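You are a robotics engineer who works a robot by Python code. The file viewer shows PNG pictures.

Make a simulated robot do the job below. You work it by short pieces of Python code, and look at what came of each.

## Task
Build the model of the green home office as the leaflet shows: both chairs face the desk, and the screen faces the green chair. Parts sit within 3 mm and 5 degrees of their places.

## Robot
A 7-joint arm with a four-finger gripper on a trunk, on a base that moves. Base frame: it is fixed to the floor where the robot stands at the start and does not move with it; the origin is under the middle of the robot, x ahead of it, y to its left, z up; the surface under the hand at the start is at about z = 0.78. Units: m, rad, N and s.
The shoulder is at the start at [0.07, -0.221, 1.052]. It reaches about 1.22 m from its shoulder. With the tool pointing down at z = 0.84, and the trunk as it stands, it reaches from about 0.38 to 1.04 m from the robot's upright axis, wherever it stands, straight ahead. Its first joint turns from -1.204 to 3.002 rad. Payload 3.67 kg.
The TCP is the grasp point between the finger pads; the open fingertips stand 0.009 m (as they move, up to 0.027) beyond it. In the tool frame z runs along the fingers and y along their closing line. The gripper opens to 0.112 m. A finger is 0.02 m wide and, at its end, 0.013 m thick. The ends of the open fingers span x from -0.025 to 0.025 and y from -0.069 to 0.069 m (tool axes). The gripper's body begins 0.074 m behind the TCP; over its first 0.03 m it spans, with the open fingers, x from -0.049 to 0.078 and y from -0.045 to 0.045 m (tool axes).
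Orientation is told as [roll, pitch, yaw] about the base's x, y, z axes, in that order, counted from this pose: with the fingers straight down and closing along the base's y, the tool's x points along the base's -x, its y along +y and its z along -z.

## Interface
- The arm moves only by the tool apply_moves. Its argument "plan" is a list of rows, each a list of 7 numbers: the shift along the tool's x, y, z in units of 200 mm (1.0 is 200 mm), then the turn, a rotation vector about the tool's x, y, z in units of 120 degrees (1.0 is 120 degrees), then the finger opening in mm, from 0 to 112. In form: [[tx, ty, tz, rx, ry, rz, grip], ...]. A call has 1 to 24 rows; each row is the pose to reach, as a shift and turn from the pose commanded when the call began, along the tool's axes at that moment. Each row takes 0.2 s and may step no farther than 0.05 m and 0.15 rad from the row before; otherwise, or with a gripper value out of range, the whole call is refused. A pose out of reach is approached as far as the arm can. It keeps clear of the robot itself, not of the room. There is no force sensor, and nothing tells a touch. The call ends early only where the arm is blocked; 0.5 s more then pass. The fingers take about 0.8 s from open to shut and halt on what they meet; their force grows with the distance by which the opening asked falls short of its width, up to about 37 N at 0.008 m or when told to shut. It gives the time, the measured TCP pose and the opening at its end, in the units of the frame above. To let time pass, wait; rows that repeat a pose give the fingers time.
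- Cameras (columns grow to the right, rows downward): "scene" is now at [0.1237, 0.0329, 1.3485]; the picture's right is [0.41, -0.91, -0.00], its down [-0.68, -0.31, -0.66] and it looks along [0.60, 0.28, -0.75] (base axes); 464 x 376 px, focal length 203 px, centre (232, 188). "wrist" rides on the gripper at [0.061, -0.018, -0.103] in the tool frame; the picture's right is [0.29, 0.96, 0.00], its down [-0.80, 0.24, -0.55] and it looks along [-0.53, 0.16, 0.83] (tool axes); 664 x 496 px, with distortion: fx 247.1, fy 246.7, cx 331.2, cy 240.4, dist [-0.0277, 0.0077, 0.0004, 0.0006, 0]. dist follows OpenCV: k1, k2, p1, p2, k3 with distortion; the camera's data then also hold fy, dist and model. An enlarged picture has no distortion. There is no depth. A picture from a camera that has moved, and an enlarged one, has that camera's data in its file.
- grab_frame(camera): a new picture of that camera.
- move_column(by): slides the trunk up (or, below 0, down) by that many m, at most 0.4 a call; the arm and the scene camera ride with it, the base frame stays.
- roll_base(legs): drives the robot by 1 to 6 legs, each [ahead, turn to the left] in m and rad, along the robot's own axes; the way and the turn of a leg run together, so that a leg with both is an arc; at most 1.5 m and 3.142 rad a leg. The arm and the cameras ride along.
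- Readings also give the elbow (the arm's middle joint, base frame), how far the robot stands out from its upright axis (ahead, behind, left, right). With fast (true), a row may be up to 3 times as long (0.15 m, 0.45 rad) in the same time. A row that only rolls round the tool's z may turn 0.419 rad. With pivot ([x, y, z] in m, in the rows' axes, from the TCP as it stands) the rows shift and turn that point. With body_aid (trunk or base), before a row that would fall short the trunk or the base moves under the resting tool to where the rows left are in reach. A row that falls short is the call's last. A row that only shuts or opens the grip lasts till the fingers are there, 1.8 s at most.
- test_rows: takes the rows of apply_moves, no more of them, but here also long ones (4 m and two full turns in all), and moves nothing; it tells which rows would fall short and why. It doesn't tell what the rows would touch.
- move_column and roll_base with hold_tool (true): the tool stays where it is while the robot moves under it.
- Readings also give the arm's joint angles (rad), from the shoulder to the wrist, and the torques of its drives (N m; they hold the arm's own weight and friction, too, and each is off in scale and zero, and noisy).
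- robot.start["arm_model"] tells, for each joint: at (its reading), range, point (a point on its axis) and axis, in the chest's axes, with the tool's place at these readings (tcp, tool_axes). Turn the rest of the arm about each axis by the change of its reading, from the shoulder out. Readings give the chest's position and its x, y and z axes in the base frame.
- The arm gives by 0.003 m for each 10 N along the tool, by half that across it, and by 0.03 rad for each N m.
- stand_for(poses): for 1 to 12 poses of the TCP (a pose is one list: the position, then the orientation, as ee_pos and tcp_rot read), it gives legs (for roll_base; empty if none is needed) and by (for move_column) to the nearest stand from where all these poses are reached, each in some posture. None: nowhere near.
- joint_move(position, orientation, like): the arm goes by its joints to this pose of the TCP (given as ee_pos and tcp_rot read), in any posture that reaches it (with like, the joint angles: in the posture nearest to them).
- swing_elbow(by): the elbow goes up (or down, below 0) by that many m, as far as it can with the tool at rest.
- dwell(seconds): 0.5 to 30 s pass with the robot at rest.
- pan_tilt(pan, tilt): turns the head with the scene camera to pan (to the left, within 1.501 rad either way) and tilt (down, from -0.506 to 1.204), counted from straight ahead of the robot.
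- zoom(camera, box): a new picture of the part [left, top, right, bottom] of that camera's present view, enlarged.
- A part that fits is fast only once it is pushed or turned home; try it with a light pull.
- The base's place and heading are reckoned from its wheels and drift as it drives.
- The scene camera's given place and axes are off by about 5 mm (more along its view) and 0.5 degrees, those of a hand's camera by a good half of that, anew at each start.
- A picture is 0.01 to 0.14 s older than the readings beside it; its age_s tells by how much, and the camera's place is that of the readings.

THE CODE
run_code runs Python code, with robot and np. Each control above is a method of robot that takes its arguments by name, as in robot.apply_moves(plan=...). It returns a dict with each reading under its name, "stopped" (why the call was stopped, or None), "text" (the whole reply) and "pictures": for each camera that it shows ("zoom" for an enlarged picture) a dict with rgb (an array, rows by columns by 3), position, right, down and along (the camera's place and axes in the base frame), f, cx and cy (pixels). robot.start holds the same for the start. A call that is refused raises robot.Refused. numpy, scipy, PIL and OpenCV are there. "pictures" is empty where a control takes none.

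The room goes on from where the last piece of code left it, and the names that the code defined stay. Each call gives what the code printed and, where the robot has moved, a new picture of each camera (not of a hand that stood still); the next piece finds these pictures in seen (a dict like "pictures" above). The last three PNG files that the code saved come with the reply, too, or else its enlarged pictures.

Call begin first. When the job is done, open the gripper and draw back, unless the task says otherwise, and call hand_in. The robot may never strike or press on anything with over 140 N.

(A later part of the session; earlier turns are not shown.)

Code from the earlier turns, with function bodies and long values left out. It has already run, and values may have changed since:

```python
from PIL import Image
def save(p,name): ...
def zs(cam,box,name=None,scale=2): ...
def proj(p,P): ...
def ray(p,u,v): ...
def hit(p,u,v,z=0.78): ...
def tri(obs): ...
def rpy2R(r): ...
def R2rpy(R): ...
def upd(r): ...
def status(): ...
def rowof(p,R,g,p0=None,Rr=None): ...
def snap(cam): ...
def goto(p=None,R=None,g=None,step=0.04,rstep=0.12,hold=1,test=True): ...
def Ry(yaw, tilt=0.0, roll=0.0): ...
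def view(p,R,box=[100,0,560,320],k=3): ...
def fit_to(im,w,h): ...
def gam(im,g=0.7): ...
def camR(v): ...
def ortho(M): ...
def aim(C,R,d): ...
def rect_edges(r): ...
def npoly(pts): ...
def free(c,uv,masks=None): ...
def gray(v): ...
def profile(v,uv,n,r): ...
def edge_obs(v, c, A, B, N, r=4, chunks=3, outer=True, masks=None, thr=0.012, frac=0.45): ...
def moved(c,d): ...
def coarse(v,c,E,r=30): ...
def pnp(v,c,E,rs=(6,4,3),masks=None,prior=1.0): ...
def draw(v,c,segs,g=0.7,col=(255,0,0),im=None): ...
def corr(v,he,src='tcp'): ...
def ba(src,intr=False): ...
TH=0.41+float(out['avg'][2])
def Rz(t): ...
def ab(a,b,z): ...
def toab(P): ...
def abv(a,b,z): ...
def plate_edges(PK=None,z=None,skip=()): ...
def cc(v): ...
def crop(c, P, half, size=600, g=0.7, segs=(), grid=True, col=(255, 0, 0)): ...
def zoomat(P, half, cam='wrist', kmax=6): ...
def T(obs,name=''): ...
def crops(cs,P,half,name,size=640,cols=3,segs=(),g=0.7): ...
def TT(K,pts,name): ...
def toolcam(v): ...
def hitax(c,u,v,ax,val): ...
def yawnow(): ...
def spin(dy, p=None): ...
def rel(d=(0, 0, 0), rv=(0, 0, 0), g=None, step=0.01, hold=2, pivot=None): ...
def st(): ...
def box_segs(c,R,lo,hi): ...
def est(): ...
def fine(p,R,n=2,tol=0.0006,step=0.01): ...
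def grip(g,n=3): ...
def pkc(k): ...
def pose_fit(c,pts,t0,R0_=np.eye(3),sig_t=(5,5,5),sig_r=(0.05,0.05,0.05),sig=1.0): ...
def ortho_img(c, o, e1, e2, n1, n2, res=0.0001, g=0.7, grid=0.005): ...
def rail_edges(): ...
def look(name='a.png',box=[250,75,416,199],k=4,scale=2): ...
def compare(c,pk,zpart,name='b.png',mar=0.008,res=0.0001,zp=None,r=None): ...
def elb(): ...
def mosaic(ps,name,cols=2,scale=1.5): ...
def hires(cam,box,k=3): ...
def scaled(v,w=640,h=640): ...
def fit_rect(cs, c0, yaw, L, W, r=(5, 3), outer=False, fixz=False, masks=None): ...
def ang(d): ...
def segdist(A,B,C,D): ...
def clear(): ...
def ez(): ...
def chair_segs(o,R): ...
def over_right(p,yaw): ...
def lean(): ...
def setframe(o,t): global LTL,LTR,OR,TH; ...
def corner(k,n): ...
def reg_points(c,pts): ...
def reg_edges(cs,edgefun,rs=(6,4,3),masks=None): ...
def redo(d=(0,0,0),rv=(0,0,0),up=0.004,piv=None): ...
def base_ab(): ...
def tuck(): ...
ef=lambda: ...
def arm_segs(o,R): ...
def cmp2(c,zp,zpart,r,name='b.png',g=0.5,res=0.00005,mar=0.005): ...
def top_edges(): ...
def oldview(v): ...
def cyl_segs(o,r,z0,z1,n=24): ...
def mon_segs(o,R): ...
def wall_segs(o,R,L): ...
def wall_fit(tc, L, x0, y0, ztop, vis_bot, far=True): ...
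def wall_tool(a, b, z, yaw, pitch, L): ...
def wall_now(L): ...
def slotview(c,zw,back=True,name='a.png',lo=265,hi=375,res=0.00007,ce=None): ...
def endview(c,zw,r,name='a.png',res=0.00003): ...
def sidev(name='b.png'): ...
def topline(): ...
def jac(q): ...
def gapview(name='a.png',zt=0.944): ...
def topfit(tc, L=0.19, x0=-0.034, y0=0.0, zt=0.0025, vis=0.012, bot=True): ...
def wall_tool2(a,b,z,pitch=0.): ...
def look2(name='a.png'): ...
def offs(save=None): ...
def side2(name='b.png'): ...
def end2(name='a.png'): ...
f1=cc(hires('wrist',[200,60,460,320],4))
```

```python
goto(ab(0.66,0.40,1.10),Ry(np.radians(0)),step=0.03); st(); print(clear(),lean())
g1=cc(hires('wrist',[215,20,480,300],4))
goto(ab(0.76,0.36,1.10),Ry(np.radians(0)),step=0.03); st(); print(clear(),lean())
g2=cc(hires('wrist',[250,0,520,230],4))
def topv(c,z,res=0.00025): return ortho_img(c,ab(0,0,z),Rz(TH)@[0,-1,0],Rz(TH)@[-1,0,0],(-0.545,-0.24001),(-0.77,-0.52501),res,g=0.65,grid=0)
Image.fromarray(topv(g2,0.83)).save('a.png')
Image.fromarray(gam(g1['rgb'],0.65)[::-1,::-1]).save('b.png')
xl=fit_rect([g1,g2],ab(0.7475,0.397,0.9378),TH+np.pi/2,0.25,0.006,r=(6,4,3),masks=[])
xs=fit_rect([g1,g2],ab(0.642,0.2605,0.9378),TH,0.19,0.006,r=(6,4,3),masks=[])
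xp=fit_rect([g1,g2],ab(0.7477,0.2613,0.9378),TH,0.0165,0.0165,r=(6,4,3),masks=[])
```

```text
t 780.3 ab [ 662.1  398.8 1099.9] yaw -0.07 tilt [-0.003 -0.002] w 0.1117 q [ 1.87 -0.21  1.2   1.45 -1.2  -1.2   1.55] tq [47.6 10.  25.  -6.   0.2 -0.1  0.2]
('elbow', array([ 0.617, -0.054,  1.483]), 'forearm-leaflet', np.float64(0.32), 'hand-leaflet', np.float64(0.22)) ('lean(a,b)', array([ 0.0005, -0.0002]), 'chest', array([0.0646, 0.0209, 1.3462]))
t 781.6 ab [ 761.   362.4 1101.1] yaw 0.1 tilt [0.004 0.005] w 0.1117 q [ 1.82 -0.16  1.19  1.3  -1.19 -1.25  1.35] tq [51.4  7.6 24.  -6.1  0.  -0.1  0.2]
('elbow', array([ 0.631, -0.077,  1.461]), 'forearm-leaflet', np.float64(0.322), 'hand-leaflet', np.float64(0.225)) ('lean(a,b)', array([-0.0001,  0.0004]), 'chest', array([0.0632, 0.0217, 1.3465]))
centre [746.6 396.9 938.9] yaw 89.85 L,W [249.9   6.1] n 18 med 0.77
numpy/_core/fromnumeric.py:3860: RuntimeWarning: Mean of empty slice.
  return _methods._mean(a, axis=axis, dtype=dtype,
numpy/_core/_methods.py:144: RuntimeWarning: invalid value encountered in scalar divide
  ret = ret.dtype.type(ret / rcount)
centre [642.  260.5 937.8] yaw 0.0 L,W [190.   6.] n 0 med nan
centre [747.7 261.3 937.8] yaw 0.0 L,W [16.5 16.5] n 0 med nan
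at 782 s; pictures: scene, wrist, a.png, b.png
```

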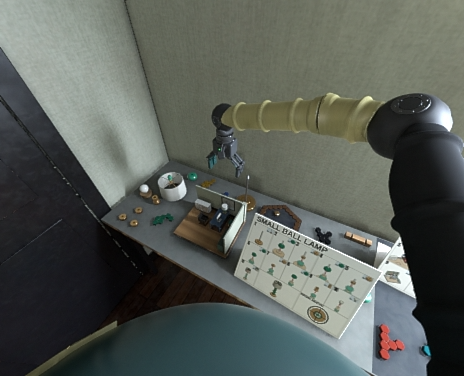

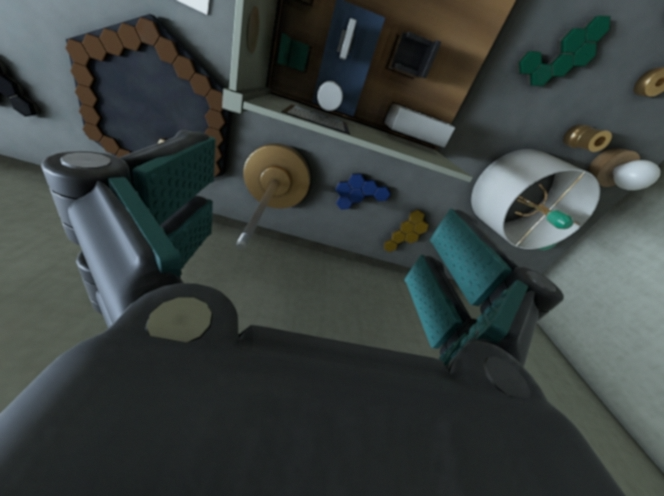

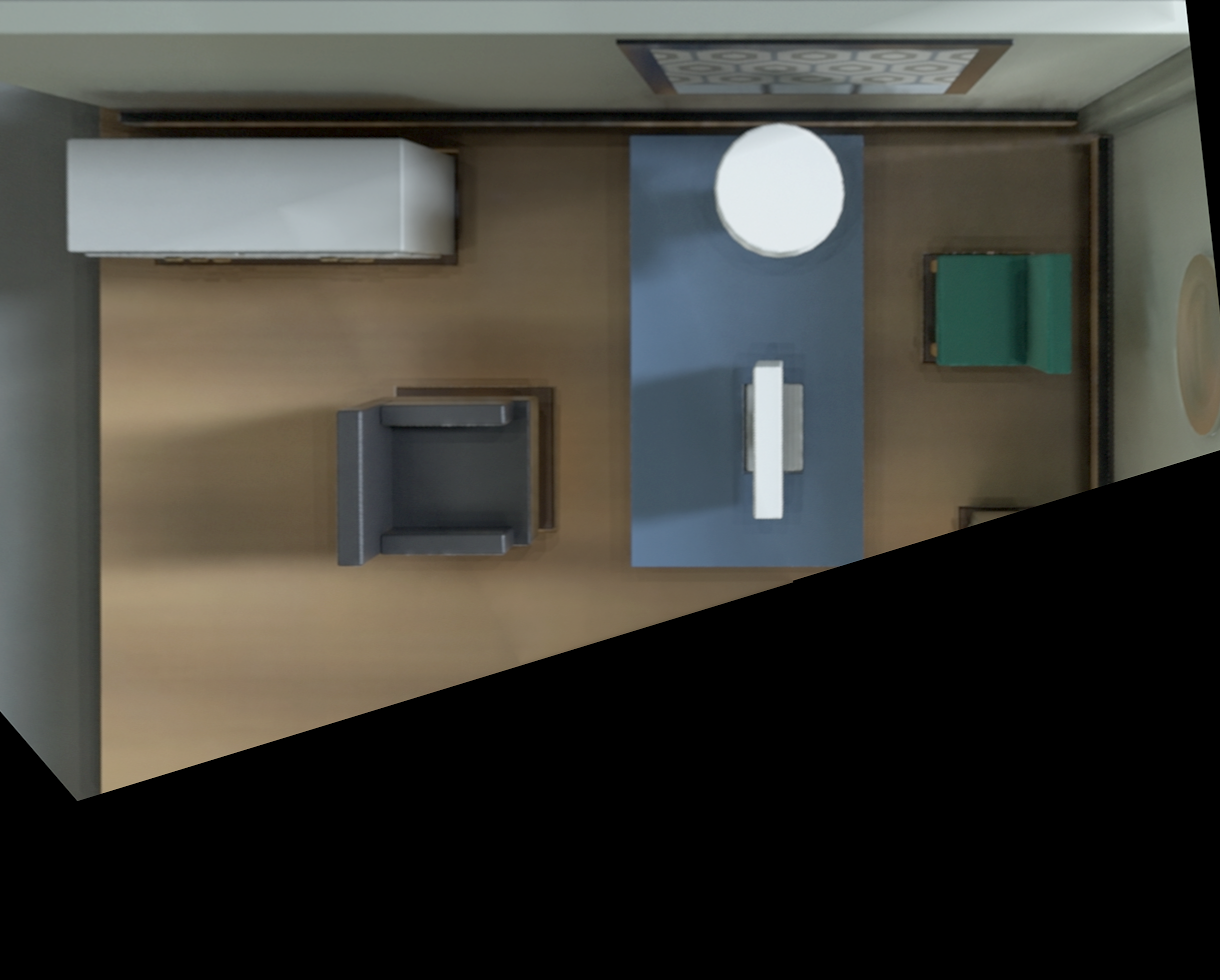

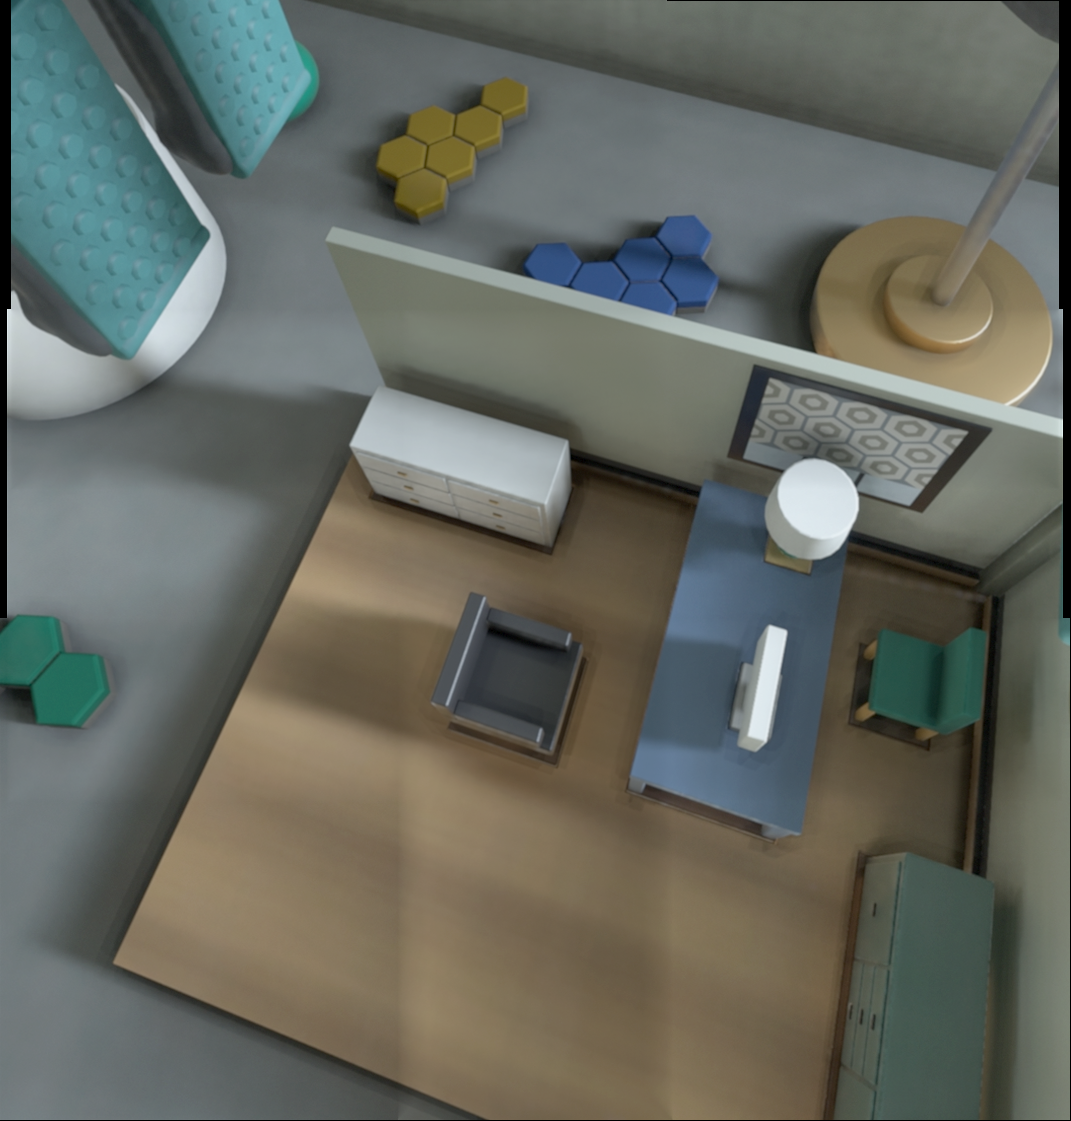

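```python
goto(ab(0.70,0.33,1.14),Ry(0),step=0.03); st(); print(clear())
h1=cc(hires('wrist',[230,0,440,200],5))
goto(ab(0.66,0.24,1.15),Ry(0),step=0.03); st(); print(clear())
h2=cc(hires('wrist',[290,0,480,220],5))
xs=fit_rect([h1,h2],ab(0.642,0.2605,0.9378),TH,0.19,0.006,r=(8,4,3),masks=[])
xp=fit_rect([h1,h2],ab(0.7477,0.2613,0.9378),TH,0.0165,0.0165,r=(8,4,3),masks=[])
ims=[ortho_img(c,ab(0,0,0.9378),Rz(TH)@[1,0,0],Rz(TH)@[0,1,0],(0.535,0.76499),(0.24,0.29999),0.00015,g=0.9,grid=0.005) for c in (h1,h2)]
Image.fromarray(np.concatenate(ims,0)).save('a.png')
Image.fromarray(gam(h2['rgb'],0.6)[::-1,::-1]).save('b.png')
```

```text
t 782.9 ab [ 698.8  330.9 1137.9] yaw -0.07 tilt [0.003 0.   ] w 0.1117 q [ 1.92 -0.08  1.22  1.53 -1.19 -1.23  1.48] tq [48.4  8.6 26.1 -6.1  0.2 -0.2  0.1]
('elbow', array([ 0.624, -0.119,  1.507]), 'forearm-leaflet', np.float64(0.337), 'hand-leaflet', np.float64(0.18))
t 784.3 ab [ 664.4  240.2 1151. ] yaw -0.01 tilt [-0.004 -0.002] w 0.1117 q [ 1.99  0.09  1.19  1.78 -1.21 -1.18  1.55] tq [47.6  7.  25.6 -5.8  0.1 -0.   0.1]
('elbow', array([ 0.617, -0.209,  1.546]), 'forearm-leaflet', np.float64(0.32), 'hand-leaflet', np.float64(0.113))
centre [642.8 261.9 939.6] yaw 0.11 L,W [189.1   5.6] n 19 med 0.31
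centre [745.8 262.3 939.5] yaw -0.53 L,W [16.7 17.3] n 24 med 0.79
at 784 s; pictures: scene, wrist, a.png, b.png
```

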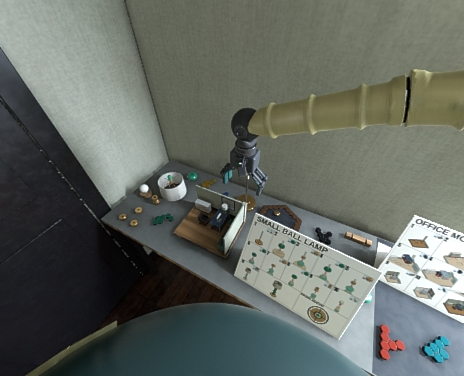

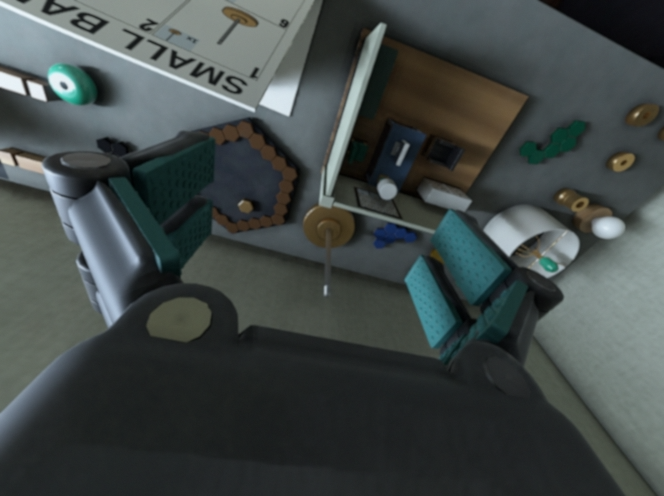

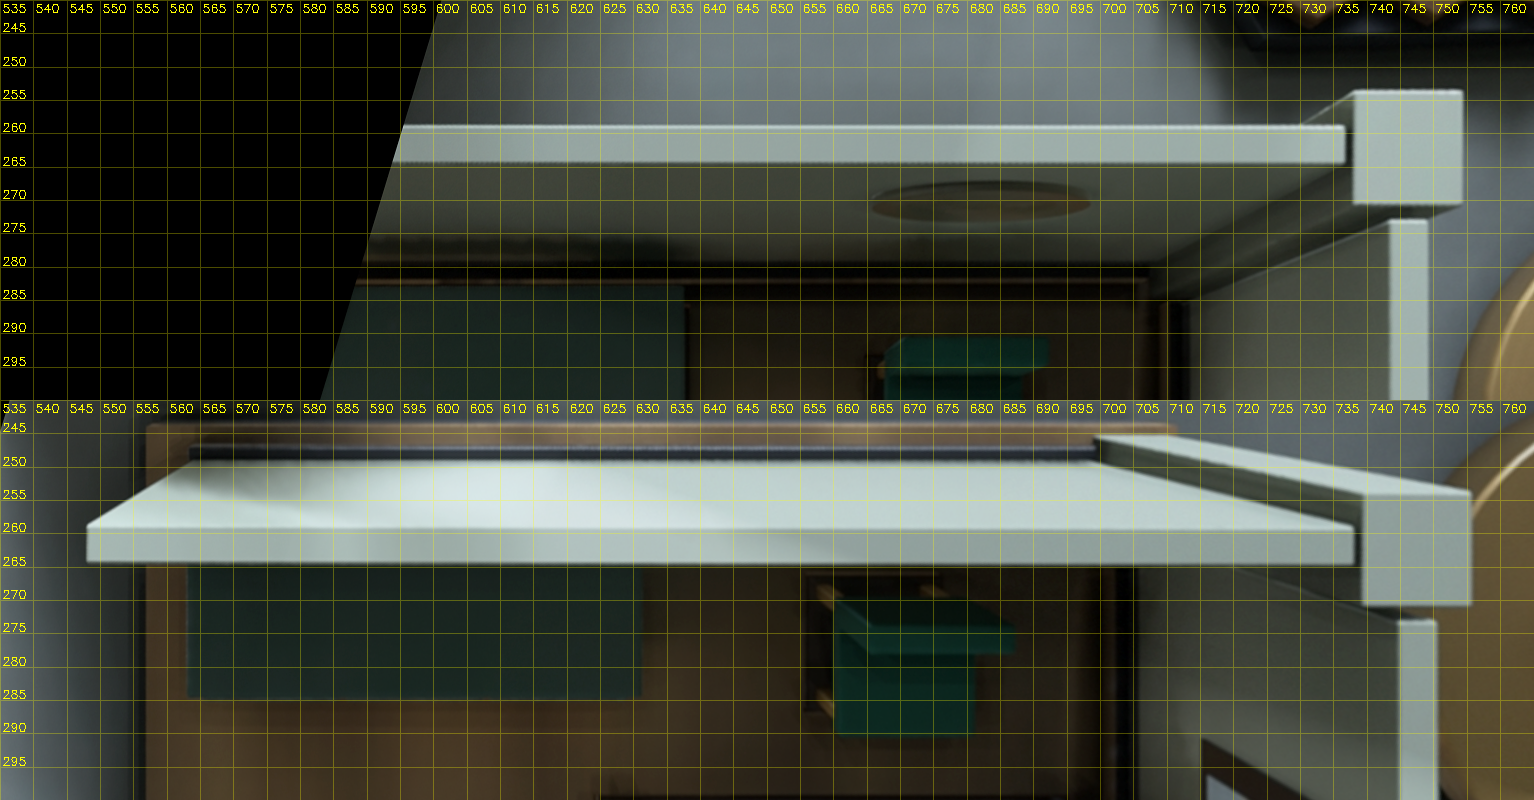

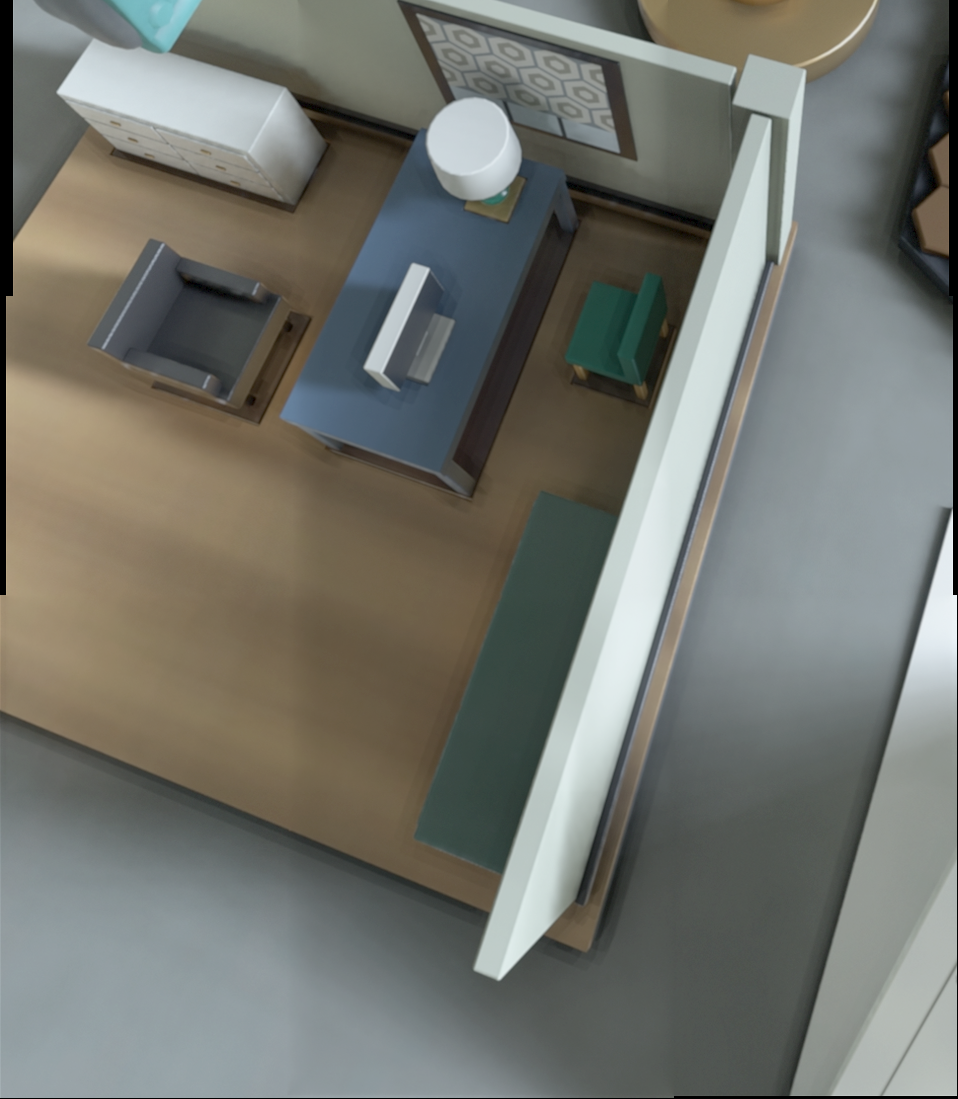

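```python
goto(ab(0.64,0.20,1.28),Ry(0),g=112,step=0.03); st()
goto(ab(0.52,-0.05,1.30),Ry(0),step=0.03); st(); print(clear(),lean())
robot.pan_tilt(pan=0.3,tilt=0.8); upd(robot.dwell(seconds=2))
zs('scene',[135,160,255,275],'a.png')
zs('scene',[50,130,464,376],'b.png')
```

```text
t 785.8 ab [ 637.7  196.9 1279.2] yaw 0.04 tilt [-0.002 -0.001] w 0.1117 q [ 2.12  0.21  1.31  1.86 -1.08 -1.31  1.52] tq [43.8  5.  24.7 -7.3  0.3 -0.2  0.1]
t 789.1 ab [ 521.2  -50.  1301. ] yaw 0.04 tilt [-0.002 -0.001] w 0.1117 q [ 2.27  0.74  1.28  2.36 -1.06 -1.37  1.51] tq [ 32.6 -14.1  19.9  -7.4  -0.   -0.    0.2]
('elbow', array([ 0.458, -0.52 ,  1.6  ]), 'forearm-leaflet', np.float64(0.475), 'hand-leaflet', np.float64(0.261)) ('lean(a,b)', array([ 0.    , -0.0004]), 'chest', array([0.0649, 0.0209, 1.3462]))
at 792 s; pictures: scene, wrist, a.png, b.png
```

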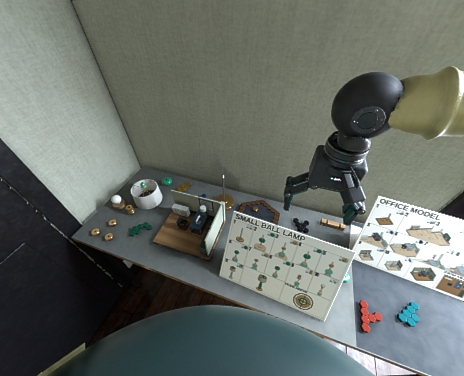

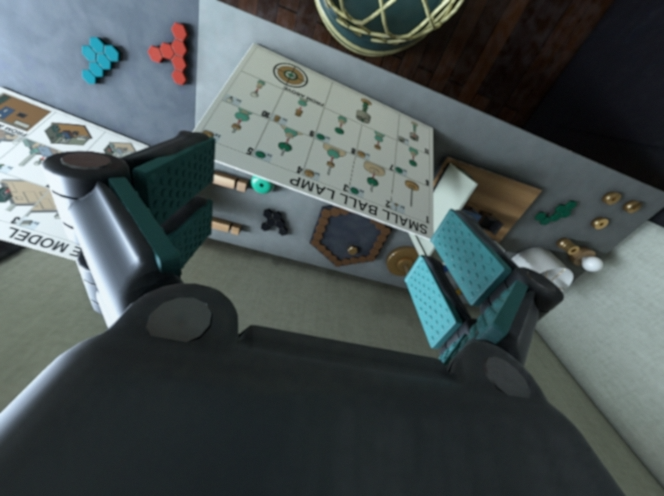

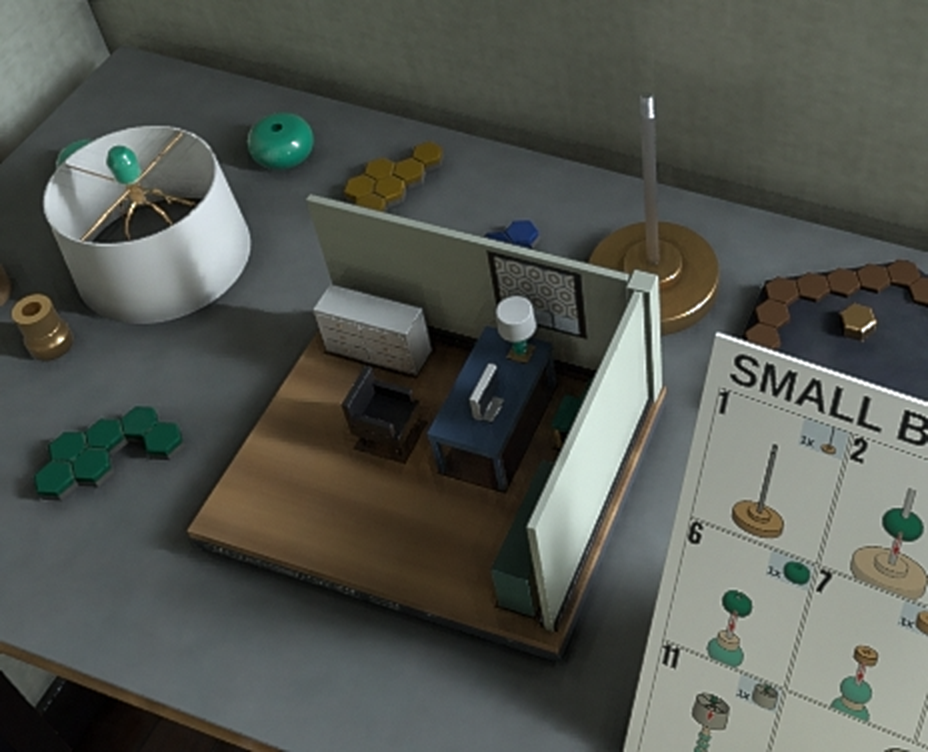

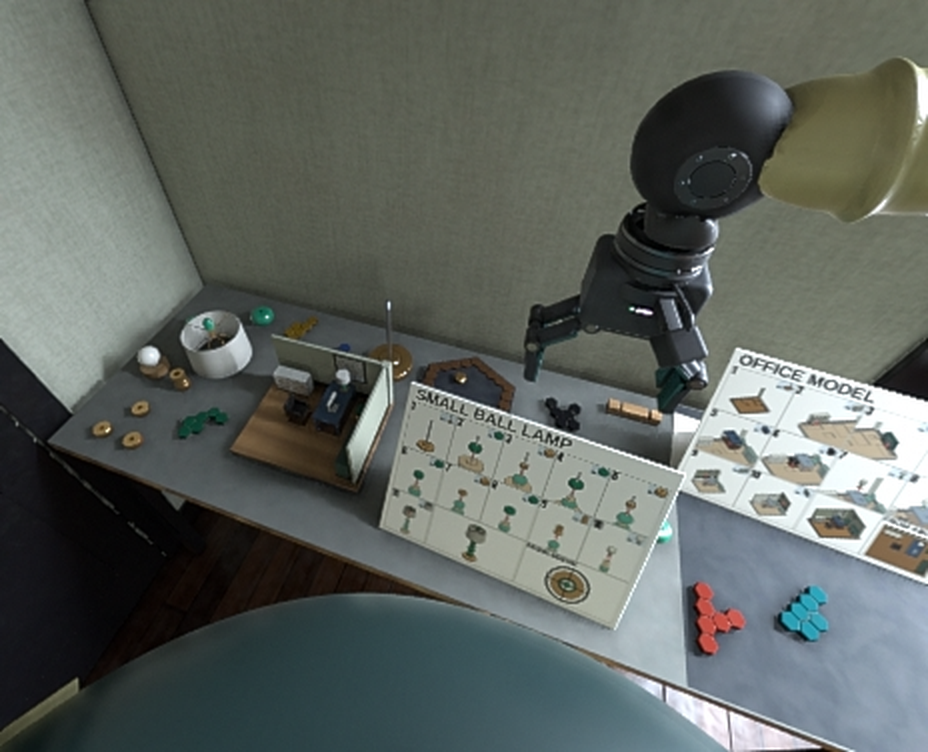

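Request:
hand_in()

```text
Handed in.
```

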